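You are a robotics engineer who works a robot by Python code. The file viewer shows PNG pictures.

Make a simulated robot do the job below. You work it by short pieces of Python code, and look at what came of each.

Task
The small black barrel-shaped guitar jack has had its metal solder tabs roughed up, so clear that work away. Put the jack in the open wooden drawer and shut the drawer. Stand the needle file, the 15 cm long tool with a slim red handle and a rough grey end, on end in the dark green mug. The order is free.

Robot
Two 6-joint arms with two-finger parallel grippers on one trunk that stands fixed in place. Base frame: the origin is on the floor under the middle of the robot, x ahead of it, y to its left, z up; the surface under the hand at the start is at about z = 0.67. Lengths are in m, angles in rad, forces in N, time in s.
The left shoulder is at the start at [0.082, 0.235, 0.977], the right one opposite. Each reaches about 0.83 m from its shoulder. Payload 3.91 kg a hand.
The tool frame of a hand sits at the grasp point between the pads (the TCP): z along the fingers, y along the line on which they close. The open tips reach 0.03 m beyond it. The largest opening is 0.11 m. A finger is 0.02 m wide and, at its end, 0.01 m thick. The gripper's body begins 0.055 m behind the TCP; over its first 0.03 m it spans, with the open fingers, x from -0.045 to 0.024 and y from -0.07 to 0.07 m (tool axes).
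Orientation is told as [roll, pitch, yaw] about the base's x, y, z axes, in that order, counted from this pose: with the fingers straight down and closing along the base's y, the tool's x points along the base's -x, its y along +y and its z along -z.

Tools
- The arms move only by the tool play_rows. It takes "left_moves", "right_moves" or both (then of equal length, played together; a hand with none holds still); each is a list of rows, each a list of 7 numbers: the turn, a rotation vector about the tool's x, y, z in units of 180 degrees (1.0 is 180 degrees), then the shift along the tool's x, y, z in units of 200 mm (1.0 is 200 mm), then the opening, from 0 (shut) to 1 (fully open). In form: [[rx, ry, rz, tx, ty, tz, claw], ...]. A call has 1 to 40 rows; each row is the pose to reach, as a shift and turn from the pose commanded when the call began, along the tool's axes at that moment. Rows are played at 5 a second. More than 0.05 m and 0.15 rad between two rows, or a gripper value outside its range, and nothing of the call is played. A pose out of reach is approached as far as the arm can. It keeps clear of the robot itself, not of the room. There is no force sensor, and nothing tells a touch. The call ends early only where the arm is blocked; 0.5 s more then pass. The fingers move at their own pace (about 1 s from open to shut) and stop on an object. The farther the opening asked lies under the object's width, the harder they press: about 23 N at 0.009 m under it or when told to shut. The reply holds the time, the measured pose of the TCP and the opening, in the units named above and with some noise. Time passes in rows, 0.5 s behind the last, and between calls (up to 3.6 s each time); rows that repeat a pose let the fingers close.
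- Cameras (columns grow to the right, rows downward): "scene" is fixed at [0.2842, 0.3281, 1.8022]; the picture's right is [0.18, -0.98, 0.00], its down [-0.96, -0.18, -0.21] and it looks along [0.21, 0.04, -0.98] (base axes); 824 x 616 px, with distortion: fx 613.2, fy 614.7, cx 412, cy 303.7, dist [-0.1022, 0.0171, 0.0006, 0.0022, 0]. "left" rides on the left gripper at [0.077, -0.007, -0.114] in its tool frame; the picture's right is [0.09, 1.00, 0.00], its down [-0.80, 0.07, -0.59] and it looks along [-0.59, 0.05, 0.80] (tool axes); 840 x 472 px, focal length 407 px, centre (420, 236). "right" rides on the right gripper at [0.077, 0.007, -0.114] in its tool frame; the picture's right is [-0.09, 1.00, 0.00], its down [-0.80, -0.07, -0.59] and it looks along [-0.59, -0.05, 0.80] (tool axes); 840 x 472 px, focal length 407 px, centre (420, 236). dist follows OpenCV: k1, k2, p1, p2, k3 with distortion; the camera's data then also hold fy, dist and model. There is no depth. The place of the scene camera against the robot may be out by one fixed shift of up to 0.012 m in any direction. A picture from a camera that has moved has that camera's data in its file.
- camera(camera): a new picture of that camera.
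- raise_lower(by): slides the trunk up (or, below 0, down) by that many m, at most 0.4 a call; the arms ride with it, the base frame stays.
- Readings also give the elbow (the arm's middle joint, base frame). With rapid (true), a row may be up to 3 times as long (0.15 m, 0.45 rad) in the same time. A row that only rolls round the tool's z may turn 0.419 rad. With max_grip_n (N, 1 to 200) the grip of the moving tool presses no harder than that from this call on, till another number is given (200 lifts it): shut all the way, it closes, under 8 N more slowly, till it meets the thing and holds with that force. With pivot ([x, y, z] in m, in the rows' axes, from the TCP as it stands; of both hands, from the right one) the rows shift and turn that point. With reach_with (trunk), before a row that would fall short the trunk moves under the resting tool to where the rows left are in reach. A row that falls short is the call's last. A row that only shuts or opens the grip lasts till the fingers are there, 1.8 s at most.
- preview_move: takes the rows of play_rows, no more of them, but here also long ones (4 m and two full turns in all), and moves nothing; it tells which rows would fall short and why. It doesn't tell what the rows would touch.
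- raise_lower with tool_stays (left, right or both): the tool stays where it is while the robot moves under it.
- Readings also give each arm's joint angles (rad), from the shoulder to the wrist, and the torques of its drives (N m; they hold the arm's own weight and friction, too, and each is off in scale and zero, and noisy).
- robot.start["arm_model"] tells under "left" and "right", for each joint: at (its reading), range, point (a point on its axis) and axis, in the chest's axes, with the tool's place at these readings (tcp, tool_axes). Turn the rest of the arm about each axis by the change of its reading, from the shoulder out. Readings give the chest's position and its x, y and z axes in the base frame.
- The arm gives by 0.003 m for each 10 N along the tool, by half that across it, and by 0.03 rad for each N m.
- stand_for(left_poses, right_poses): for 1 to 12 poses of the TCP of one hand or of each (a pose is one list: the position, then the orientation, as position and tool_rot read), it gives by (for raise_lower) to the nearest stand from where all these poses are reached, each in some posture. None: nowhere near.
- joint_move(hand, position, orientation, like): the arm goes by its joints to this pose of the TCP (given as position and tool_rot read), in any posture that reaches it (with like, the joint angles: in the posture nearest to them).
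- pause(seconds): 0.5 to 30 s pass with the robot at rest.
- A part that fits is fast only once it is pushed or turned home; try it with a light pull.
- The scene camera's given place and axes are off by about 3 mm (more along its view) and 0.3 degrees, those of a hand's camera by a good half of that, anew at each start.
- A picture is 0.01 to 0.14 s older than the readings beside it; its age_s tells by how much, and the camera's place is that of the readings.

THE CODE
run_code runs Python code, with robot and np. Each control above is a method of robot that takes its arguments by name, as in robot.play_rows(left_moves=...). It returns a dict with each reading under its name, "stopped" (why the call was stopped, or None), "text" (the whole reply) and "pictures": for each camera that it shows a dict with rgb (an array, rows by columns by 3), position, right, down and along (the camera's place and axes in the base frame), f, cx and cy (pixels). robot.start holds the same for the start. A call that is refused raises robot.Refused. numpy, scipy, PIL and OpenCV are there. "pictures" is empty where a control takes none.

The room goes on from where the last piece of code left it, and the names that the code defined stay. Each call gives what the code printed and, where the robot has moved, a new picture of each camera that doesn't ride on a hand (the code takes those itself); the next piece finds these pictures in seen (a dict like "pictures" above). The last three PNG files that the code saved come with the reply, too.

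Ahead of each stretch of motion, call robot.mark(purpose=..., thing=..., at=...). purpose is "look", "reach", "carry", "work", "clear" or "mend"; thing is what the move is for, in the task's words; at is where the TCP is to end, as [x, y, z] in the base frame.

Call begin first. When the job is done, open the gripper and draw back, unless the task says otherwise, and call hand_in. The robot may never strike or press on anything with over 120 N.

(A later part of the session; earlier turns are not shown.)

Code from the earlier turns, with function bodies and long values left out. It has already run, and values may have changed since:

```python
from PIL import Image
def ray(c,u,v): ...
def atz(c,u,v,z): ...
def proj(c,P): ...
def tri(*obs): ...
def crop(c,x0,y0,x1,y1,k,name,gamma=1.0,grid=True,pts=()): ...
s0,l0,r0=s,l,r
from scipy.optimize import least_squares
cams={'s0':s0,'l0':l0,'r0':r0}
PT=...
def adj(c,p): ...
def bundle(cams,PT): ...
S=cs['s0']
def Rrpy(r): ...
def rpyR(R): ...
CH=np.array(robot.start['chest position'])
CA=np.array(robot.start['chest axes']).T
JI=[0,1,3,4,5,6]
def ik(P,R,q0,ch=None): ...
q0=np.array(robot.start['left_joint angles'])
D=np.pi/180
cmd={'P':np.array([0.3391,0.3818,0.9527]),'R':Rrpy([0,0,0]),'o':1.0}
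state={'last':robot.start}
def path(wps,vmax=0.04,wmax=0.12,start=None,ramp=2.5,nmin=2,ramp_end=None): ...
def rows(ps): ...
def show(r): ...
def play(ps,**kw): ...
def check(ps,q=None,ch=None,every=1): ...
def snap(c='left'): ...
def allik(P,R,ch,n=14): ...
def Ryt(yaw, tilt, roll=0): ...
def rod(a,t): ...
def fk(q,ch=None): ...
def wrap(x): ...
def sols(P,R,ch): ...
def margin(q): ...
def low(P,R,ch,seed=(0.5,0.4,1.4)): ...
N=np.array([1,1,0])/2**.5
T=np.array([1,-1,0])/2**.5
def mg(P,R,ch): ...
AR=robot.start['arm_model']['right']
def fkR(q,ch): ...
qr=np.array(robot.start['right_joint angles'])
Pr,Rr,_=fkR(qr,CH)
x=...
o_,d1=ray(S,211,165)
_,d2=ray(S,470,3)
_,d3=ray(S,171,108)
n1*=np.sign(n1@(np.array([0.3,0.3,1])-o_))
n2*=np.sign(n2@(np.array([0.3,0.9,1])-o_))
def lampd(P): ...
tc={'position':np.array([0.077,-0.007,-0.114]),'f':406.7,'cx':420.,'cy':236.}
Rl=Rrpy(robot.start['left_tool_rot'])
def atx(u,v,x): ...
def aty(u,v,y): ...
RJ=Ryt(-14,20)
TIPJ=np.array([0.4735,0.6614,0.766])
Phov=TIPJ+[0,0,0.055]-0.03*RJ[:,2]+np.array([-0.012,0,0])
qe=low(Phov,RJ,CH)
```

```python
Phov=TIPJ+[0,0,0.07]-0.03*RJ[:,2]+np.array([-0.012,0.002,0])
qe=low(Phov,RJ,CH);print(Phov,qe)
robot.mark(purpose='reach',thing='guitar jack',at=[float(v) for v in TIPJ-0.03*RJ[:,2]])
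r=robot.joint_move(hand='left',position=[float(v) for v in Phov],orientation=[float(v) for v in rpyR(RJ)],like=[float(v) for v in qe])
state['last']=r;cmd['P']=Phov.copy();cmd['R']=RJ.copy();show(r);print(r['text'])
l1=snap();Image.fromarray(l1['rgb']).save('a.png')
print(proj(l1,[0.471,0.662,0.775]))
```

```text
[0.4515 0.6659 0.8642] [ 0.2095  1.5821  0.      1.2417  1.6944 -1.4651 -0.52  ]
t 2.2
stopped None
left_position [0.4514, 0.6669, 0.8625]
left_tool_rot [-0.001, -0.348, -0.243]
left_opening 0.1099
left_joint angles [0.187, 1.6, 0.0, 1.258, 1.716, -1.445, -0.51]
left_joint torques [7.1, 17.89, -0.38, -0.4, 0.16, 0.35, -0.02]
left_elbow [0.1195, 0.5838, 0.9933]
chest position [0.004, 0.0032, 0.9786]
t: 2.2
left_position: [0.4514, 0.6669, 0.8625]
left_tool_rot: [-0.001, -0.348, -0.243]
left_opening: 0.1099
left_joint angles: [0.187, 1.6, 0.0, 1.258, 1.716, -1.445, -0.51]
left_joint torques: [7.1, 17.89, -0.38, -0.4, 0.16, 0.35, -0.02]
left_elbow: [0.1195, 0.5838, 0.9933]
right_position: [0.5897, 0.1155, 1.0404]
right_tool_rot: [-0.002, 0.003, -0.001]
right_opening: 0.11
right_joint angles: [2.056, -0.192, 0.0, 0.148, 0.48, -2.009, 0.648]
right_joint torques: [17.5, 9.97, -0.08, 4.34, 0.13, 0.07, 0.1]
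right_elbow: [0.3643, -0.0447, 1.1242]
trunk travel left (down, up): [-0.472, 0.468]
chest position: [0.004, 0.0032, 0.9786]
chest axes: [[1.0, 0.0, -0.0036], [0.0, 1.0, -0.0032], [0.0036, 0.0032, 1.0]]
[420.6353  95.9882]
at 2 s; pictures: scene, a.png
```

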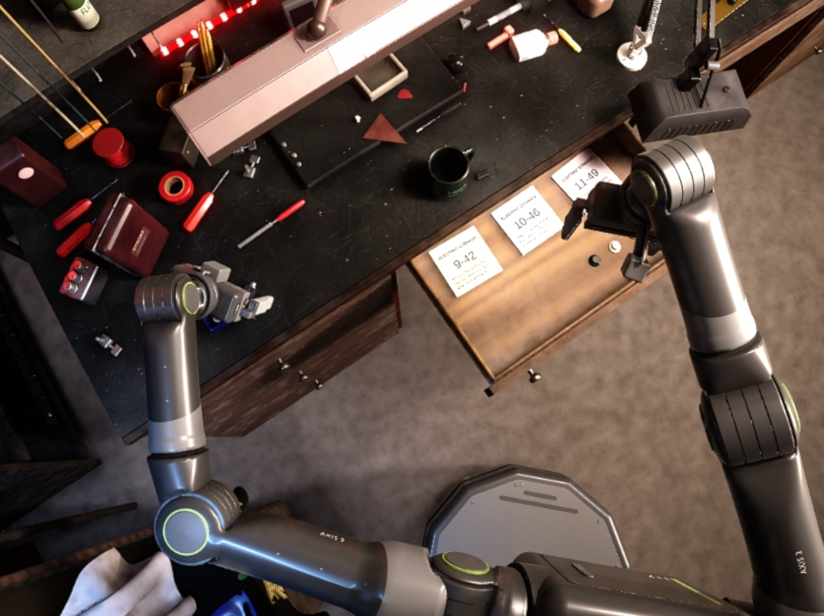

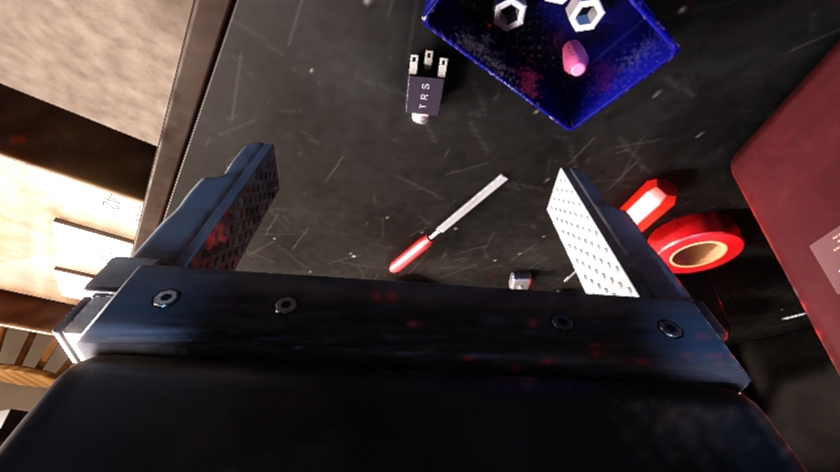

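```python
crop(l1,370,10,490,140,8,'a.png',0.6)
crop(l1,380,160,540,290,7,'b.png',0.7)
crop(l1,280,0,700,180,3,'c.png',0.55)
```

```text
at 2 s; pictures: a.png, b.png, c.png
```

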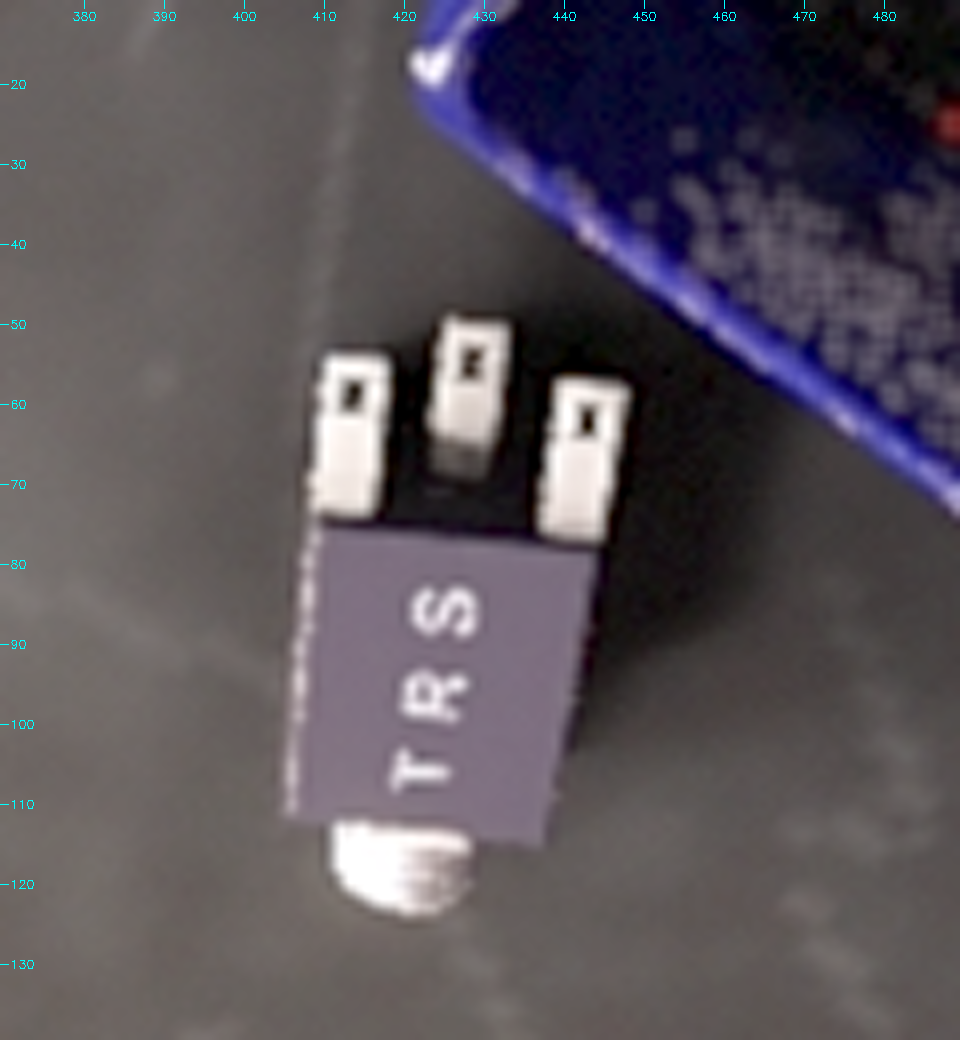

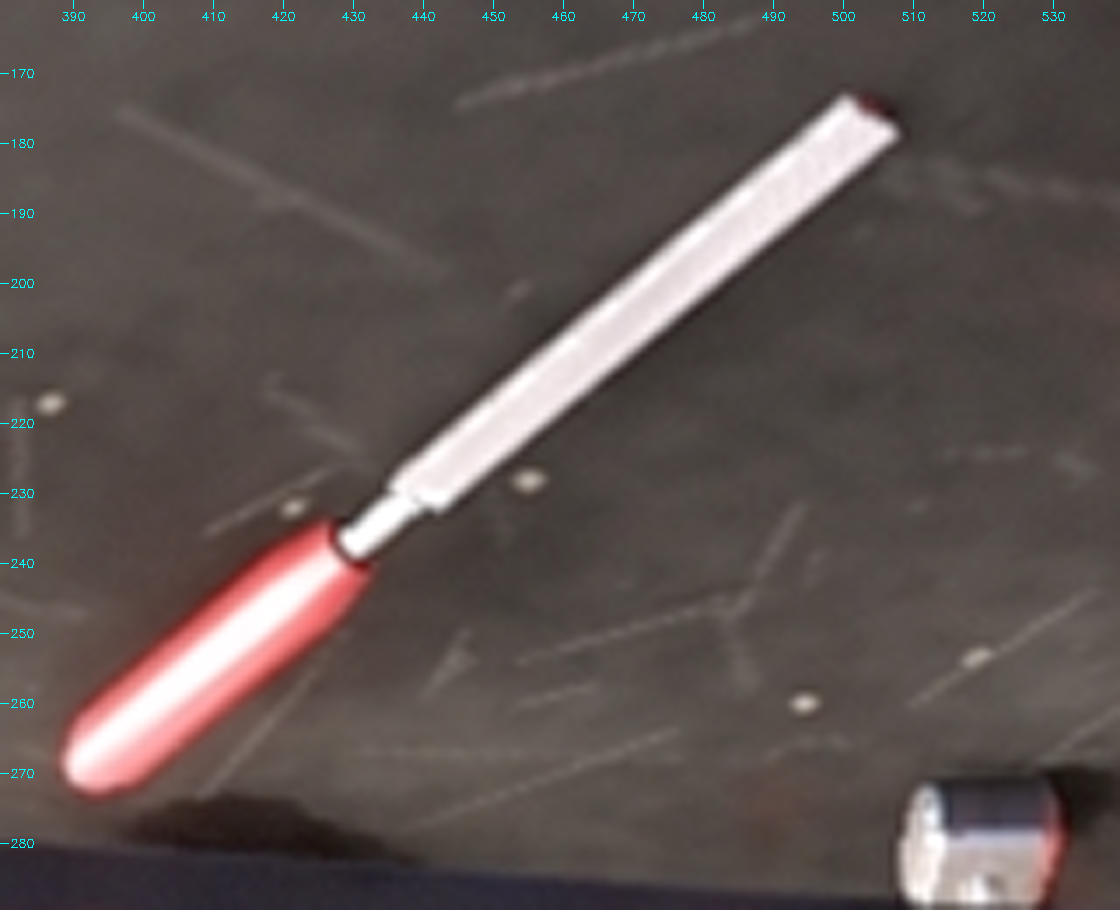

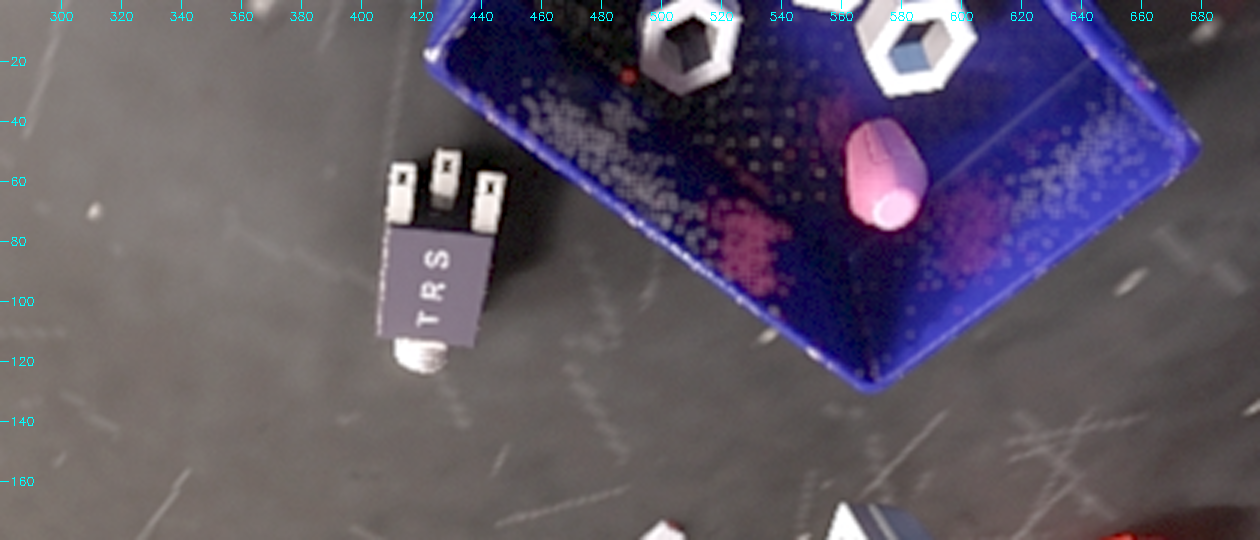

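```python
cams['l1']=l1
PT['sp2'][1].append(('l1',535.5,112))
PT['n1'][1].append(('l1',508.5,14.5));PT['n3'][1].append(('l1',584.5,16))
PT.update({
'sp9':('b',[('l0',650,226),('l1',311,70)]),
'sp10':('b',[('s0',290,236),('l1',386.7,217.2)]),
'sp11':('b',[('s0',266,220),('l1',455,228.2)]),
'sp12':('b',[('s0',257.3,190.3),('l1',494.4,260)]),
'sp13':('b',[('s0',232.5,204),('l0',0,0)][:1]+[('l1',535,226)]),
'jR':(None,[('l0',712.4,251.4),('l1',424,96.5),('s0',246.3,291.5)]),
'j1':(None,[('l0',713.3,239.7),('l1',408.8,75.3)]),
'j2':(None,[('l0',728.5,243.8),('l1',444.3,78)]),
'j3':(None,[('l0',711.7,261.5),('l1',437.3,115.2)]),
'ftip':(None,[('s0',238.3,246.5),('l1',504.2,175.8)]),
'fneck':(None,[('s0',276.7,219.7),('l1',429.3,238)]),
'fsh':(None,[('s0',271.5,223),('l1',438.8,231)]),
})
del PT['sp13']
RL0=Rrpy([-0.001,0,0])
Rcam_t=np.array([tc['right'],tc['down'],tc['along']]).T
def Rtool(c): return np.array([c['right'],c['down'],c['along']]).T@Rcam_t.T
def bundle(cams,PT,verbose=True):
    names=list(cams); pn=list(PT);k=6*len(names)+6
    P0=np.array([tri(*[(cams[c],u,v) for c,u,v in PT[n][1]])[0] for n in pn])
    def unpack(x):
        m=x[k-6:k];cs={}
        for i,n in enumerate(names):
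            p=x[6*i:6*i+6].copy()
            if n[0]=='l': Rt=Rtool(cams[n]);p+=np.r_[Rt@m[:3],Rt@m[3:]]
            cs[n]=adj(cams[n],p)
        return cs,x[k:k+2],x[k+2:].reshape(-1,3),m
    def res(x):
        cs,zz,P,m=unpack(x); r=list(m[:3]/0.0015)+list(m[3:]/0.003)
        for i,n in enumerate(names):
            sp,sr={'s':(0.007,0.005),'r':(0.002,0.004),'l':(0.0006,0.0015)}[n[0]]
            r+=list(x[6*i:6*i+3]/sp)+list(x[6*i+3:6*i+6]/sr)
        t2=adj(tc,m)
        r+=list((proj(t2,[0.01,0.0548,0.0285])-[560,167])/2.5)+list((proj(t2,[0.01,-0.0548,0.0285])-[272.5,143.5])/2.5)
        for j,n in enumerate(pn):
            for c,u,v in PT[n][1]: r+=list((proj(cs[c],P[j])-[u,v])/0.6)
            if PT[n][0]=='b': r.append((P[j][2]-zz[0])/0.0005)
            if PT[n][0]=='p': r.append((P[j][2]-zz[1])/0.001)
        return np.array(r)
    x0=np.r_[np.zeros(k),0.76,0.676,P0.ravel()]
    o=least_squares(res,x0,loss='soft_l1',x_scale=0.002)
    cs,zz,P,m=unpack(o.x)
    cov=np.linalg.pinv(o.jac.T@o.jac)
    print('cost',o.cost,'z',zz,'sd',np.sqrt(np.diag(cov))[k:k+2],'mount',m)
    for i,n in enumerate(names): print(n,o.x[6*i:6*i+6])
    if verbose:
        for j,n in enumerate(pn): print(n,P[j],[np.linalg.norm(proj(cs[c],P[j])-[u,v]).round(1).item() for c,u,v in PT[n][1]])
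    return cs,zz,dict(zip(pn,P)),m
cs,zz,PP,MNT=bundle(cams,PT);S=cs['s0'];ZB=zz[0]
def fix(c):
    Rt=Rtool(c);return adj(c,np.r_[Rt@MNT[:3],Rt@MNT[3:]])
zt=np.mean([PP[k][2] for k in('j1','j2','j3','jR')])
cn=[atz(cs['l1'],*p,zt) for p in[(408.8,75.3),(444.3,78),(437.3,115.2),(405.3,111.5)]]
print(np.array(cn),'centre',np.mean(cn,0));ax=cn[2]+cn[3]-cn[0]-cn[1];print('yaw',np.arctan2(ax[1],ax[0])/D,'w',np.linalg.norm(cn[0]-cn[1]))
print('tray',atz(cs['l1'],421.5,22,0.79),atz(cs['l1'],569,131,0.79))
```

```text
cost 8.9728596596702 z [0.7594 0.6737] sd [0.0015 0.0029] mount [ 0.0002  0.0011 -0.     -0.0001 -0.0012 -0.0001]
s0 [-0.002   0.0041  0.0066  0.0024  0.0012  0.0014]
l0 [ 0.0002 -0.      0.0001 -0.0001 -0.0006 -0.0003]
r0 [-0.0002  0.0003 -0.0002  0.0014  0.0007 -0.0024]
l1 [-0.0002 -0.     -0.0001 -0.0001  0.0003  0.0001]
sp1 [0.43   0.6451 0.7594] [0.2, 0.1]
sp2 [0.5017 0.7222 0.7594] [0.2, 0.3, 0.2]
sp3 [0.5601 0.7335 0.7594] [0.5, 0.2]
n1 [0.4386 0.7053 0.7715] [0.4, 0.2, 0.0]
n2 [0.4297 0.7234 0.7728] [0.1, 0.0]
n3 [0.4441 0.7366 0.7709] [0.1, 0.1, 0.0]
tape [0.6367 0.8457 0.7809] [0.8, 0.3]
knobL [0.4266 0.136  0.6973] [0.5, 0.2]
fbo [0.3813 0.2089 0.6589] [0.2, 0.1]
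fbi [0.391  0.2203 0.6602] [0.1, 0.1]
fto [0.3807 0.2098 0.734 ] [0.3, 0.1]
fti [0.3923 0.2192 0.7318] [0.6, 0.2]
p0 [0.553  0.3004 0.6735] [0.5, 0.3]
p1 [0.7006 0.293  0.6738] [0.3, 0.1]
p2 [0.6308 0.3702 0.6738] [0.8, 0.3]
p3 [0.6223 0.2224 0.6736] [0.2, 0.1]
p4 [0.6586 0.1885 0.6735] [0.8, 0.3]
p5 [0.7327 0.2644 0.6738] [0.5, 0.3]
t1 [0.79   0.5255 0.7843] [0.0, 0.0]
t2 [0.8449 0.5018 0.7867] [0.1, 0.1]
t3 [0.7922 0.442  0.7846] [0.2, 0.1]
sp5 [0.7107 0.4547 0.7594] [0.1, 0.0]
sp6 [0.7426 0.4988 0.7594] [0.1, 0.0]
sp7 [0.7522 0.5082 0.7593] [0.2, 0.1]
sp8 [0.7597 0.5045 0.7594] [0.1, 0.1]
sp9 [0.4596 0.6073 0.7593] [0.1, 0.1]
sp10 [0.5886 0.6172 0.7595] [0.2, 0.2]
sp11 [0.6098 0.6679 0.7593] [0.2, 0.1]
sp12 [0.6634 0.6981 0.7593] [0.2, 0.1]
jR [0.4716 0.6646 0.775 ] [0.4, 0.1, 0.9]
j1 [0.4595 0.6592 0.7742] [0.2, 0.1]
j2 [0.4632 0.6756 0.7741] [0.2, 0.1]
j3 [0.4835 0.6697 0.7755] [0.1, 0.1]
ftip [0.5516 0.7055 0.7602] [0.1, 0.0]
fneck [0.6122 0.647  0.7655] [0.0, 0.0]
fsh [0.6049 0.6555 0.7643] [0.2, 0.1]
[[0.4591 0.6593 0.7747]
 [0.4628 0.6757 0.7747]
 [0.4842 0.6696 0.7747]
 [0.4796 0.6536 0.7747]] centre [0.4714 0.6645 0.7747]
yaw -15.574181610331577 w 0.016821428179886674
tray [0.4267 0.671  0.79  ] [0.4895 0.7334 0.79  ]
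at 2 s; pictures: none, as the robot has not moved
```

```python
RJ=Ryt(-15.5,20);hJ=np.array([np.cos(-15.5*D),np.sin(-15.5*D),0])
TIPJ=np.array([0.4714,0.6645,0.7662])+0.003*hJ
PJ=TIPJ-0.03*RJ[:,2]
ps=path([(PJ+[-0.002,0,0.03],RJ,0.255),(PJ,RJ,0.255)],vmax=0.0075,ramp=3)
ps=[(P,R,0.255) for P,R,o in ps]
print(len(ps));check(ps,every=3)
robot.mark(purpose='reach',thing='guitar jack',at=[float(v) for v in PJ])
r=play(ps)
l2=snap();crop(l2,280,40,640,300,3,'a.png',0.7)
```

```text
13
0 [0.452 0.666 0.863] q [ 0.21  1.58  1.25  1.69 -1.46 -0.52] e0.0000 el [0.12 0.58 0.99] wr [0.39 0.68 1.04]
3 [0.458 0.666 0.847] q [ 0.23  1.52  1.23  1.64 -1.47 -0.54] e0.0000 el [0.13 0.58 0.97] wr [0.39 0.68 1.03]
6 [0.462 0.666 0.826] q [ 0.24  1.47  1.22  1.59 -1.46 -0.56] e0.0000 el [0.13 0.58 0.95] wr [0.4  0.68 1.  ]
9 [0.464 0.666 0.805] q [ 0.23  1.44  1.22  1.56 -1.44 -0.57] e0.0000 el [0.13 0.58 0.94] wr [0.4  0.68 0.98]
12 [0.464 0.666 0.794] q [ 0.22  1.42  1.21  1.55 -1.43 -0.57] e0.0000 el [0.13 0.58 0.93] wr [0.4  0.68 0.97]
t 6.0
stopped None
left_position [0.4647, 0.6664, 0.7944]
left_tool_rot [0.0, -0.349, -0.265]
left_opening 0.0283
left_joint angles [0.187, 1.449, 0.0, 1.241, 1.581, -1.403, -0.553]
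left_joint torques [7.56, 18.05, -0.29, 0.74, 0.25, 0.34, -0.02]
left_elbow [0.1264, 0.5832, 0.9395]
chest position [0.0042, 0.0034, 0.9786]
cmd [0.4644 0.6664 0.7944] [-0.     -0.3491 -0.2705] err [ 0.0003 -0.      0.    ]
at 6 s; pictures: scene, a.png
```

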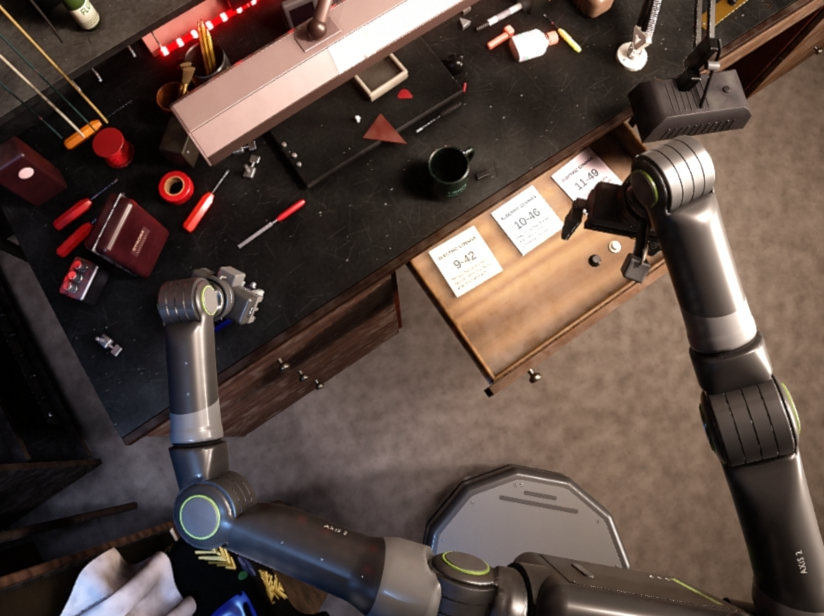

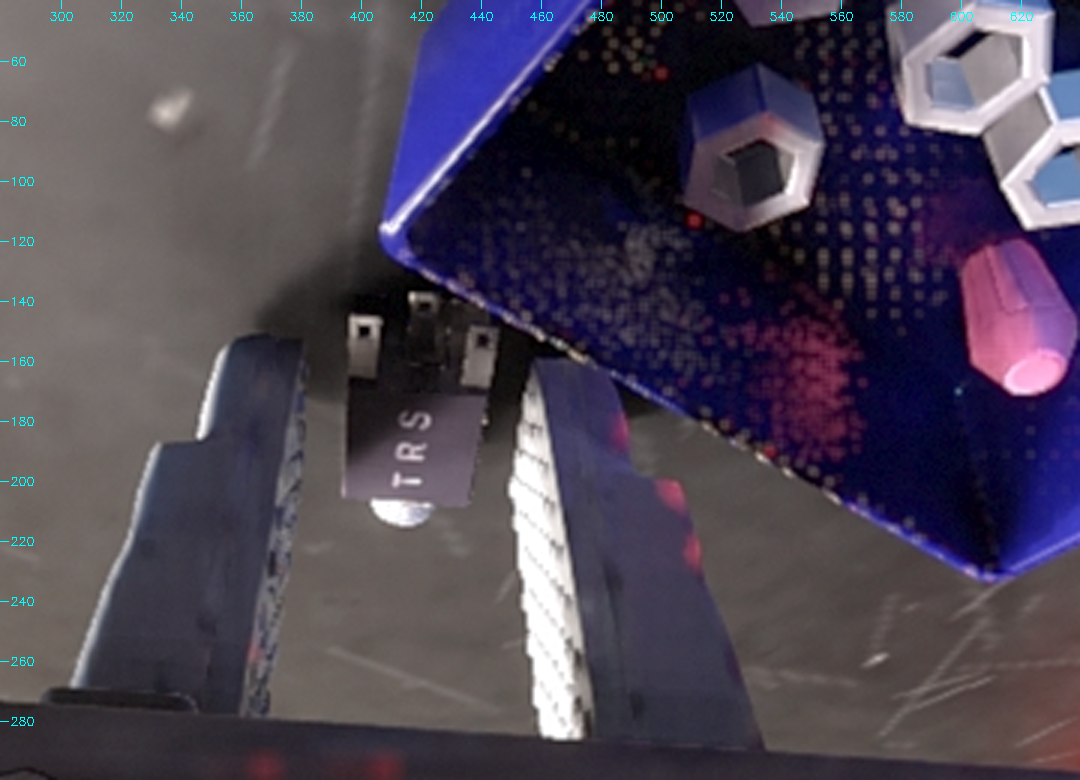

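```python
r=play([(PJ,RJ,0.0)],max_grip_n=20)
l3=snap();crop(l3,280,40,640,300,3,'a.png',0.7)
def boxpts(x,y,z,n=(3,5,5)):
    g=np.meshgrid(*[np.linspace(a[0],a[1],k) for a,k in zip((x,y,z),n)]);return np.array([a.ravel() for a in g]).T
def handpts(w):
    h=w/2;d={}
    d['tip']=np.vstack([boxpts((-.01,.01),(s*h,s*(h+.009)),(0.003,.03),(3,2,7)) for s in(1,-1)])
    d['fing']=np.vstack([boxpts((-.01,.01),(s*h,s*(h+.0135)),(-.055,0.002),(3,2,10)) for s in(1,-1)])
    d['body']=boxpts((-.045,.024),(-.07,.07),(-.115,-.055),(5,11,5))
    d['cam']=boxpts((.06,.104),(-.023,.009),(-.145,-.102),(3,3,3))
    d['wrist']=boxpts((-.04,.04),(-.04,.04),(-.23,-.115),(3,3,6))
    return d
def sdbox(Q,lo_,hi_):
    c=(np.array(lo_)+hi_)/2;h=(np.array(hi_)-lo_)/2;q=np.abs(Q-c)-h
    return np.linalg.norm(np.maximum(q,0),axis=1)+np.minimum(q.max(1),0)
C0=np.array([0.381,0.2093,0]);S0=C0@T;NF=C0@N
e=[atz(S,122,439,ZB),atz(S,400,256,ZB),atz(S,625,110,ZB)];print('edge n',[round(p@N,4) for p in e],'front n',NF)
NE=0.708
def env(P,d=0.):
    Q=np.c_[P@T-S0,P@N,P[:,2]];nf=NF+d
    return {'bench':sdbox(Q,[-0.6,NE,0.733],[1.2,1.4,ZB]),'panel':sdbox(Q,[0,nf,0.659],[0.55,nf+0.018,0.734]),
     'knob':sdbox(Q,[0.072,nf-0.03,0.685],[0.097,nf,0.71]),'side':sdbox(Q,[0.005,nf+0.018,0.665],[0.015,nf+0.4,0.725]),
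     'inner':sdbox(Q,[0.005,nf+0.018,0.665],[0.54,nf+0.028,0.725]),
     'floor':sdbox(Q,[0.005,nf+0.018,0.66],[0.54,nf+0.4,0.672]),'ped':sdbox(Q,[-0.55,NE+0.005,0],[-0.01,1.3,0.733]),
     'tray':sdbox(Q,[-0.345,0.772,ZB],[-0.292,0.868,0.79])}
def clear(P,R,w,d=0.,top=3):
    out=[]
    for k,p in handpts(w).items():
        for n,v in env(P+p@R.T,d).items(): out.append((round(float(v.min()),4),k+'-'+n))
    return sorted(out)[:top]
print('tray corner Q',[(p@T-S0,p@N) for p in (np.array([0.4267,0.671,0]),np.array([0.4895,0.7334,0]))])
print(clear(PJ,RJ,0.028))
def W(tip,R,o): return (np.array(tip,float)-0.03*R[:,2],R,o)
RD=Ryt(-25,30);TD=np.array([0.56,0.18,0.682])
wps=[W(TIPJ+[0.001,-0.003,0.035],Ryt(-15.5,22),0),W([0.485,0.56,0.812],Ryt(-16,33),0),W([0.52,0.38,0.785],Ryt(-18,46),0),W([0.55,0.24,0.762],Ryt(-22,45),0),W([0.56,0.185,0.715],Ryt(-25,35),0)]
pc=path(wps,vmax=0.04)
q=np.array(r['left_joint angles'])
for P,R,o in pc:
    q,e_=ik(P,R,q,CH);print((P+.03*R[:,2]).round(3),q[JI].round(2),'m%.2f e%.3f'%(margin(q),e_),clear(P,R,0.016,top=2))
print(clear(*W(TD,RD,0)[:2],0.03),mg(*W(TD,RD,0)[:2],CH))
```

```text
t 7.2
stopped None
left_position [0.4644, 0.6662, 0.794]
left_tool_rot [-0.001, -0.353, -0.269]
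left_opening 0.0167
left_joint angles [0.182, 1.45, 0.0, 1.243, 1.588, -1.396, -0.555]
left_joint torques [7.73, 17.43, -0.34, 0.26, 0.21, 0.25, -0.01]
left_elbow [0.125, 0.5813, 0.9421]
chest position [0.0041, 0.0034, 0.9786]
cmd [0.4644 0.6664 0.7944] [-0.     -0.3491 -0.2705] err [-0.     -0.0002 -0.0004]
edge n [np.float64(0.7104), np.float64(0.7087), np.float64(0.7086)] front n 0.41740513293441894
tray corner Q [(np.float64(-0.2941564209736037), np.float64(0.7761911137084732)), (np.float64(-0.29387357826112914), np.float64(0.8647208827130289))]
[(0.0034, 'tip-bench'), (0.0066, 'fing-tray'), (0.0091, 'tip-tray')]
[0.474 0.664 0.774] [ 0.22  1.44  1.21  1.57 -1.43 -0.57] m0.57 e0.000 [(0.0116, 'tip-bench'), (0.012, 'fing-tray')]
[0.475 0.662 0.799] [ 0.22  1.49  1.23  1.62 -1.43 -0.56] m0.58 e0.000 [(0.0228, 'tip-tray'), (0.0329, 'fing-tray')]
[0.479 0.627 0.808] [ 0.01  1.63  1.39  1.84 -1.18 -0.49] m0.83 e0.000 [(0.0442, 'tip-bench'), (0.0508, 'tip-tray')]
[0.482 0.587 0.811] [-0.3   1.87  1.54  2.15 -0.81 -0.52] m0.70 e0.002 [(0.0465, 'tip-bench'), (0.0706, 'fing-bench')]
[0.487 0.547 0.812] [-0.28  1.87  1.67  2.08 -0.72 -0.39] m0.70 e0.009 [(0.047, 'tip-bench'), (0.0702, 'fing-bench')]
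[0.493 0.507 0.809] [-0.29  1.87  1.8   1.95 -0.6  -0.22] m0.70 e0.009 [(0.0433, 'tip-bench'), (0.0654, 'fing-bench')]
[0.501 0.468 0.802] [-0.31  1.87  1.94  1.74 -0.46  0.01] m0.57 e0.001 [(0.0382, 'tip-bench'), (0.0596, 'fing-bench')]
[0.51  0.429 0.795] [-0.59  2.2   2.01  0.38 -0.02  1.57] m0.37 e0.000 [(0.043, 'tip-bench'), (0.0611, 'fing-bench')]
[0.518 0.39  0.787] [-0.72  2.42  2.07 -0.91 -0.26  3.  ] m0.00 e0.000 [(0.0574, 'tip-bench'), (0.0647, 'tip-side')]
[0.526 0.351 0.781] [-0.76  2.57  2.13 -0.82 -0.41  3.  ] m0.00 e0.009 [(0.0487, 'tip-side'), (0.0705, 'fing-side')]
[0.534 0.312 0.776] [-0.74  2.57  2.19 -0.85 -0.45  3.  ] m0.00 e0.038 [(0.0443, 'tip-side'), (0.0634, 'fing-side')]
[0.542 0.274 0.77 ] [-0.73  2.57  2.24 -0.88 -0.49  3.  ] m0.00 e0.069 [(0.0554, 'tip-side'), (0.0611, 'fing-side')]
[0.551 0.236 0.76 ] [-0.72  2.57  2.27 -0.93 -0.52  3.  ] m0.00 e0.101 [(0.072, 'fing-side'), (0.0725, 'cam-panel')]
[0.557 0.205 0.738] [-0.73  2.57  2.29 -0.96 -0.5   3.  ] m0.00 e0.136 [(0.047, 'cam-panel'), (0.0518, 'cam-side')]
[0.559 0.19  0.721] [-0.74  2.57  2.3  -0.98 -0.48  3.  ] m0.00 e0.158 [(0.0358, 'cam-panel'), (0.0412, 'body-panel')]
[0.56  0.185 0.715] [-0.75  2.57  2.3  -0.99 -0.48  3.  ] m0.00 e0.165 [(0.033, 'cam-panel'), (0.0369, 'body-panel')]
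[(0.005, 'tip-floor'), (0.0096, 'body-panel'), (0.0165, 'cam-panel')]   0.12(J6)
at 7 s; pictures: scene, a.png
```

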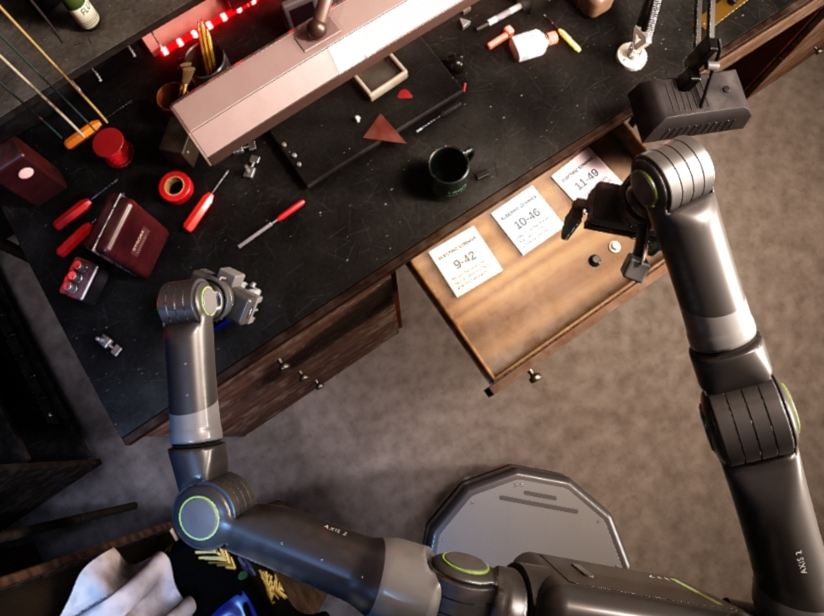

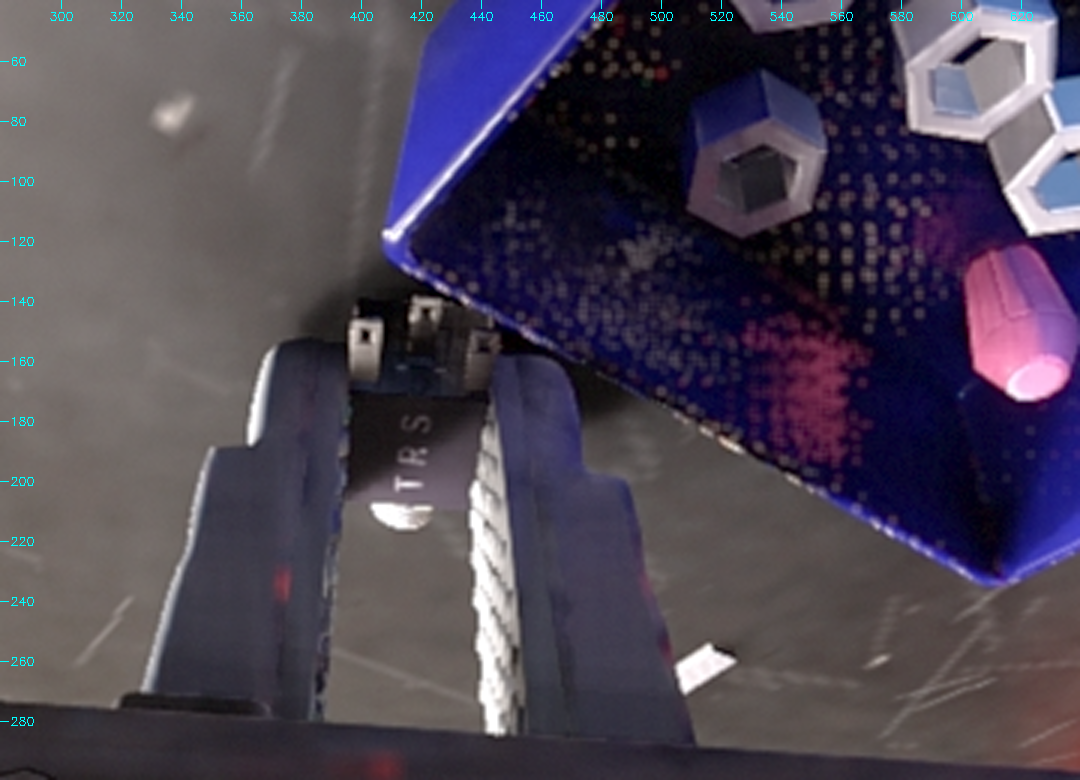

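```python
def report(ps,w,q=None,d=None,top=2):
    q=np.array(state['last']['left_joint angles']) if q is None else q
    for i,(P,R,o) in enumerate(ps):
        q,e_=ik(P,R,q,CH);z=R[:,2]
        print(i,(P+.03*z).round(3),'h%.0f t%.0f'%(np.arctan2(z[1],z[0])/D,np.arccos(-z[2])/D),q[JI].round(2),'m%.2f e%.3f'%(margin(q),e_),'lamp%.2f'%lampd(fk(q)[2][5]),clear(P,R,w if w is not None else o*0.11,0 if d is None else d[i],top=top))
    return q
RD=Ryt(-22,29);TD=np.array([0.578,0.19,0.681])
print(clear(*W(TD,RD,0)[:2],0.03,top=4),mg(*W(TD,RD,0)[:2],CH))
wps=[W(TIPJ+[0.003,-0.004,0.03],Ryt(-15.5,19),0),W([0.52,0.575,0.81],Ryt(-12,19),0),W([0.57,0.44,0.80],Ryt(-10,30),0),W([0.585,0.28,0.76],Ryt(-15,41),0),W([0.58,0.197,0.715],Ryt(-21,34),0)]
pc=path(wps,vmax=0.04)
report(pc,0.016)
```

```text
[(0.0042, 'tip-floor'), (0.0207, 'body-inner'), (0.021, 'cam-side'), (0.0213, 'body-panel')]   0.14(J6)
0 [0.475 0.663 0.774] h-16 t20 [ 0.24  1.43  1.21  1.55 -1.45 -0.57] m0.56 e0.000 lamp0.19 [(0.0114, 'tip-bench'), (0.0122, 'fing-tray')]
1 [0.478 0.659 0.797] h-15 t19 [ 0.3   1.44  1.21  1.53 -1.52 -0.55] m0.49 e0.000 lamp0.18 [(0.0254, 'tip-tray'), (0.0336, 'fing-tray')]
2 [0.495 0.628 0.806] h-14 t19 [ 0.36  1.4   1.3   1.47 -1.56 -0.41] m0.45 e0.000 lamp0.16 [(0.0436, 'tip-bench'), (0.0606, 'tip-tray')]
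3 [0.512 0.594 0.809] h-13 t19 [ 0.42  1.34  1.4   1.39 -1.61 -0.28] m0.39 e0.000 lamp0.15 [(0.0469, 'tip-bench'), (0.0732, 'tip-ped')]
4 [0.527 0.558 0.81 ] h-11 t19 [ 0.47  1.27  1.48  1.31 -1.66 -0.16] m0.34 e0.000 lamp0.15 [(0.0471, 'tip-bench'), (0.0734, 'tip-ped')]
5 [0.544 0.522 0.808] h-11 t22 [ 0.49  1.2   1.57  1.26 -1.66 -0.05] m0.34 e0.000 lamp0.17 [(0.0448, 'tip-bench'), (0.0707, 'fing-bench')]
6 [0.558 0.485 0.805] h-10 t26 [ 0.49  1.14  1.67  1.19 -1.63  0.05] m0.37 e0.000 lamp0.20 [(0.041, 'tip-bench'), (0.0662, 'fing-bench')]
7 [0.569 0.447 0.801] h-10 t29 [ 0.49  1.06  1.77  1.12 -1.62  0.14] m0.39 e0.000 lamp0.23 [(0.0365, 'tip-bench'), (0.0609, 'fing-bench')]
8 [0.575 0.408 0.795] h-10 t33 [ 0.49  0.97  1.86  1.03 -1.62  0.2 ] m0.38 e0.000 lamp0.26 [(0.0307, 'tip-bench'), (0.0548, 'fing-bench')]
9 [0.579 0.369 0.787] h-12 t36 [ 0.48  0.87  1.94  0.93 -1.63  0.23] m0.38 e0.000 lamp0.29 [(0.0351, 'tip-bench'), (0.0553, 'fing-bench')]
10 [0.583 0.331 0.777] h-13 t39 [ 0.47  0.74  2.    0.81 -1.64  0.23] m0.37 e0.000 lamp0.32 [(0.0491, 'tip-bench'), (0.0525, 'tip-side')]
11 [0.585 0.294 0.765] h-14 t41 [ 0.47  0.6   2.04  0.69 -1.67  0.18] m0.33 e0.000 lamp0.35 [(0.0635, 'tip-side'), (0.0655, 'fing-side')]
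12 [0.585 0.257 0.75 ] h-16 t40 [ 0.47  0.45  2.05  0.57 -1.73  0.11] m0.27 e0.000 lamp0.38 [(0.0647, 'cam-side'), (0.0716, 'tip-floor')]
13 [0.583 0.224 0.732] h-19 t38 [ 0.48  0.31  2.03  0.46 -1.8   0.02] m0.20 e0.000 lamp0.40 [(0.049, 'cam-side'), (0.0539, 'tip-floor')]
14 [0.581 0.204 0.719] h-20 t35 [ 0.49  0.22  2.    0.4  -1.85 -0.04] m0.16 e0.000 lamp0.41 [(0.0416, 'tip-floor'), (0.0429, 'cam-side')]
15 [0.58  0.197 0.715] h-21 t34 [ 0.49  0.2   1.99  0.37 -1.86 -0.06] m0.15 e0.000 lamp0.41 [(0.0374, 'tip-floor'), (0.0413, 'cam-side')]
at 7 s; pictures: none, as the robot has not moved
```

```python
pv=robot.preview_move(left_moves=rows(pc));print(pv['text'])
assert 'short' not in pv['text']
robot.mark(purpose='carry',thing='guitar jack',at=[float(v) for v in W(TD,RD,0)[0]])
r=play(pc)
l4=snap();Image.fromarray(l4['rgb']).save('a.png')
```

```text
every row is in reach
t 11.6
stopped None
left_position [0.5656, 0.2026, 0.7392]
left_tool_rot [-0.005, -0.593, -0.365]
left_opening 0.0167
left_joint angles [0.496, 0.195, 0.0, 2.002, 0.375, -1.871, -0.054]
left_joint torques [13.44, 2.76, -0.28, 3.76, 0.02, 0.52, 0.03]
left_elbow [0.274, 0.2942, 0.6874]
chest position [0.0036, 0.0019, 0.9768]
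cmd [0.5643 0.203  0.7399] [ 0.     -0.5934 -0.3665] err [ 0.0013 -0.0004 -0.0007]
at 12 s; pictures: scene, a.png
```

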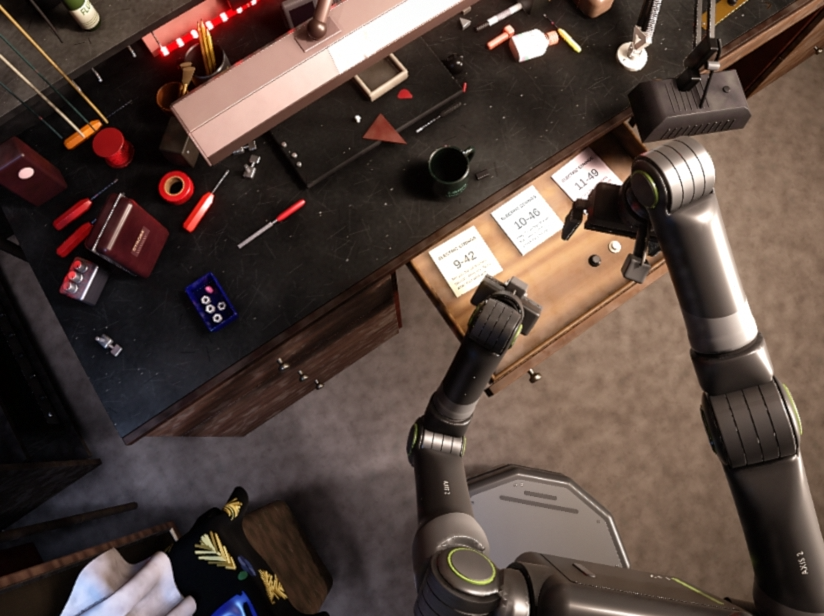

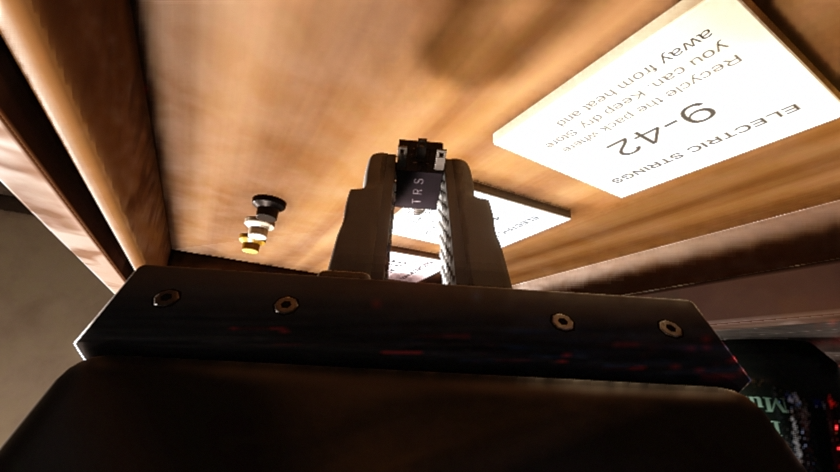

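```python
crop(l4,470,90,660,240,6,'a.png',1.3)
crop(l4,690,0,840,130,6,'b.png',1.0)
crop(l4,480,200,840,472,3,'c.png',0.55)
def armclear(q,d=0.):
    pts=fk(q)[2];out=[]
    for nm,a,b,rad in(('fore',pts[3],pts[5],0.04),('upper',pts[1],pts[3],0.055)):
        P=a+np.linspace(0,1,30)[:,None]*(b-a)
        for n,v in env(P,d).items(): out.append((round(float(v.min()-rad),4),nm+'-'+n))
    return sorted(out)[0]
print(armclear(np.array(r['left_joint angles'])),armclear(low(*W(TD,RD,0)[:2],CH)))
```

```text
(0.0347, 'fore-panel') (0.0143, 'fore-panel')
at 12 s; pictures: a.png, b.png, c.png
```

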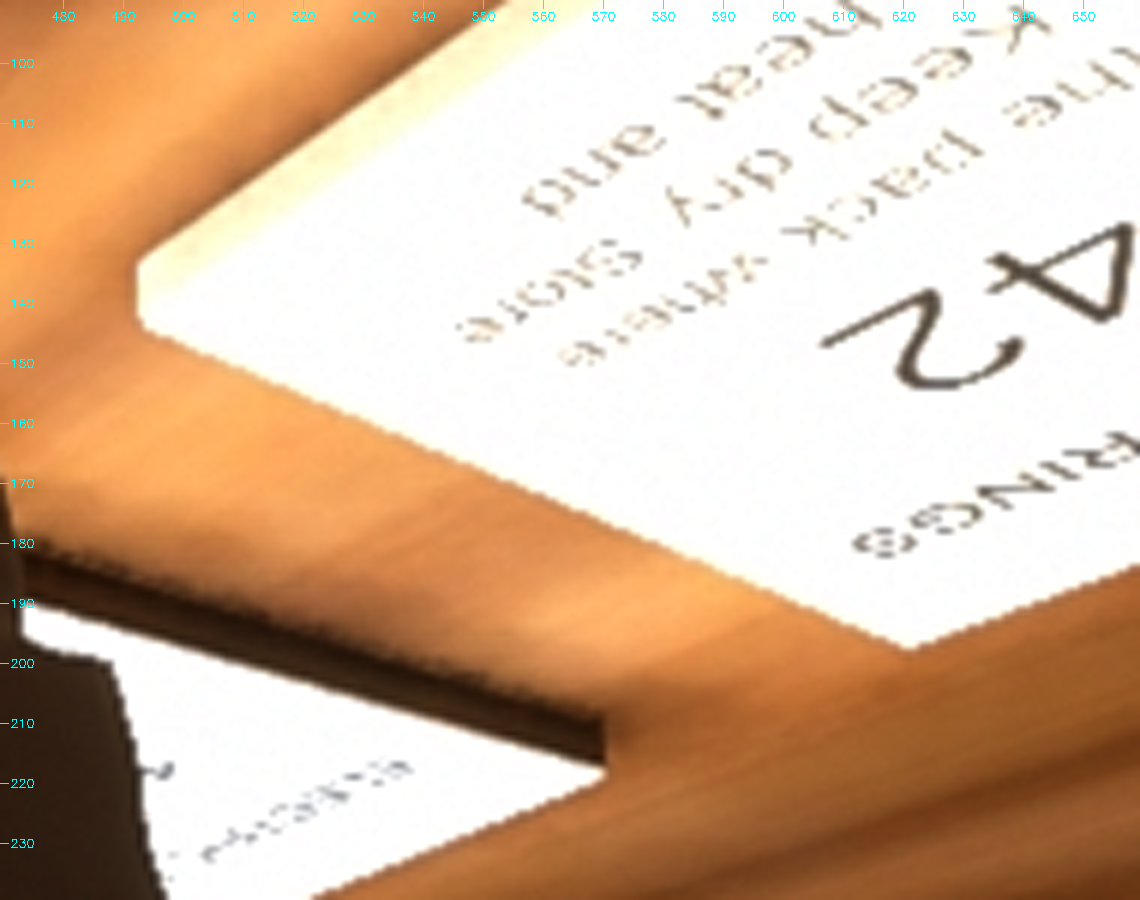

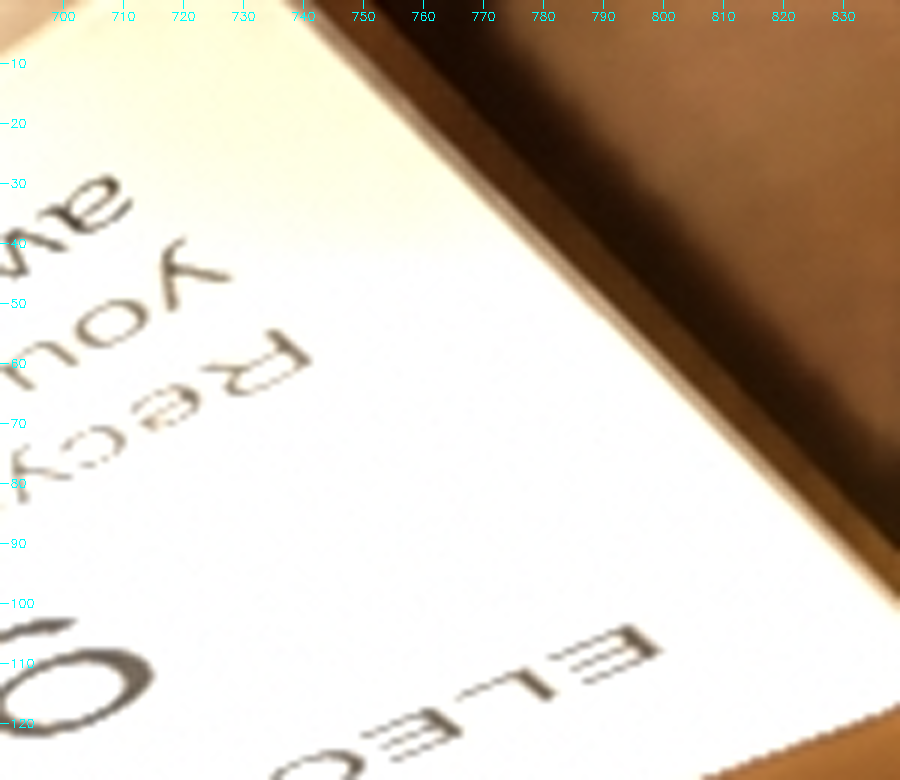

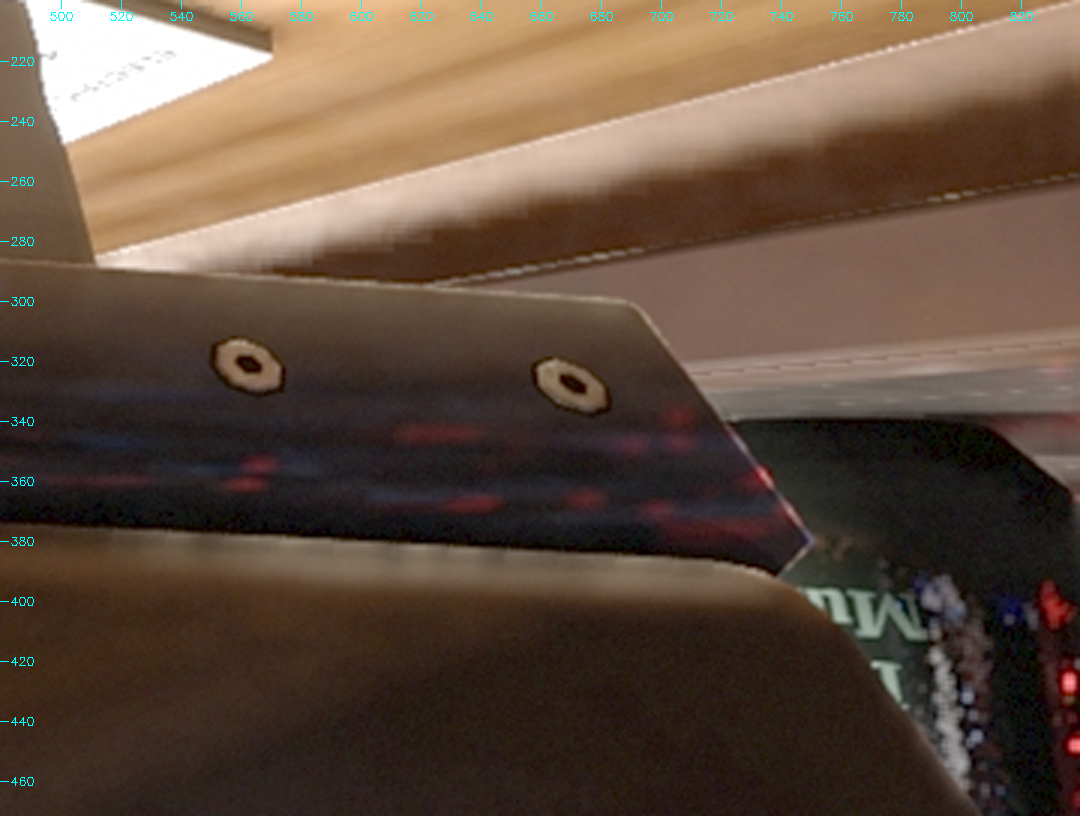

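```python
cams['l4']=l4
PT['p1'][1].append(('l4',621.3,198));PT['p5'][1].append(('l4',570.5,218))
PT['p3'][1].append(('l4',492,143.3))
cs,zz,PP,MNT=bundle(cams,PT,False);S=cs['s0'];ZB=zz[0]
for k in('p0','p1','p3','p5','fto','fti','fbo','knobL','ftip','fneck'): print(k,PP[k])
def atn(c,u,v,n):
    o,d=ray(c,u,v);return o+d*(n-o@N)/(d@N)
c4=cs['l4']
for k,p in(('p3',(492.3,133)),('p5',(570,209.5))): print('floor',atn(c4,*p,PP[k]@N))
print('edge n',[round(atz(S,*p,ZB)@N,4) for p in((122,439),(400,256),(625,110))])
for n in(0.700,0.708,0.716,0.724):
    print(n,[atn(c4,800,v,n)[2].round(4) for v in(209,265,313,318,323)])
crop(S,380,230,440,340,9,'a.png',0.55)
crop(l0,400,200,560,300,7,'b.png',0.55)
crop(S,590,90,680,180,10,'c.png',0.55)
```

```text
cost 10.002896795916907 z [0.7598 0.6757] sd [0.0013 0.0015] mount [ 0.0004  0.001  -0.0002  0.0003 -0.002  -0.0005]
s0 [-0.0022  0.0043  0.0072  0.0019  0.001   0.002 ]
l0 [ 0.0002 -0.      0.0002 -0.0002 -0.0008 -0.0002]
r0 [ 0.0001  0.0007 -0.0003  0.0017  0.0006 -0.0025]
l1 [-0.0001 -0.0001 -0.     -0.0001  0.0002  0.0001]
l4 [-0.0001  0.     -0.0001  0.      0.0001  0.0001]
p0 [0.5524 0.3004 0.6754]
p1 [0.7001 0.2928 0.6763]
p3 [0.6221 0.2223 0.676 ]
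p5 [0.7322 0.2643 0.6752]
fto [0.3809 0.2096 0.7342]
fti [0.3925 0.2189 0.7321]
fbo [0.3816 0.2086 0.6592]
knobL [0.4269 0.1357 0.6977]
ftip [0.5515 0.7055 0.7606]
fneck [0.6122 0.6469 0.7659]
floor [0.6219 0.2226 0.6701]
floor [0.7321 0.2643 0.6684]
edge n [np.float64(0.71), np.float64(0.7087), np.float64(0.7089)]
0.7 [np.float64(0.7139), np.float64(0.7375), np.float64(0.7569), np.float64(0.7589), np.float64(0.7609)]
0.708 [np.float64(0.7111), np.float64(0.7355), np.float64(0.7556), np.float64(0.7577), np.float64(0.7597)]
0.716 [np.float64(0.7082), np.float64(0.7335), np.float64(0.7544), np.float64(0.7565), np.float64(0.7586)]
0.724 [np.float64(0.7053), np.float64(0.7315), np.float64(0.7531), np.float64(0.7553), np.float64(0.7575)]
at 12 s; pictures: a.png, b.png, c.png
```

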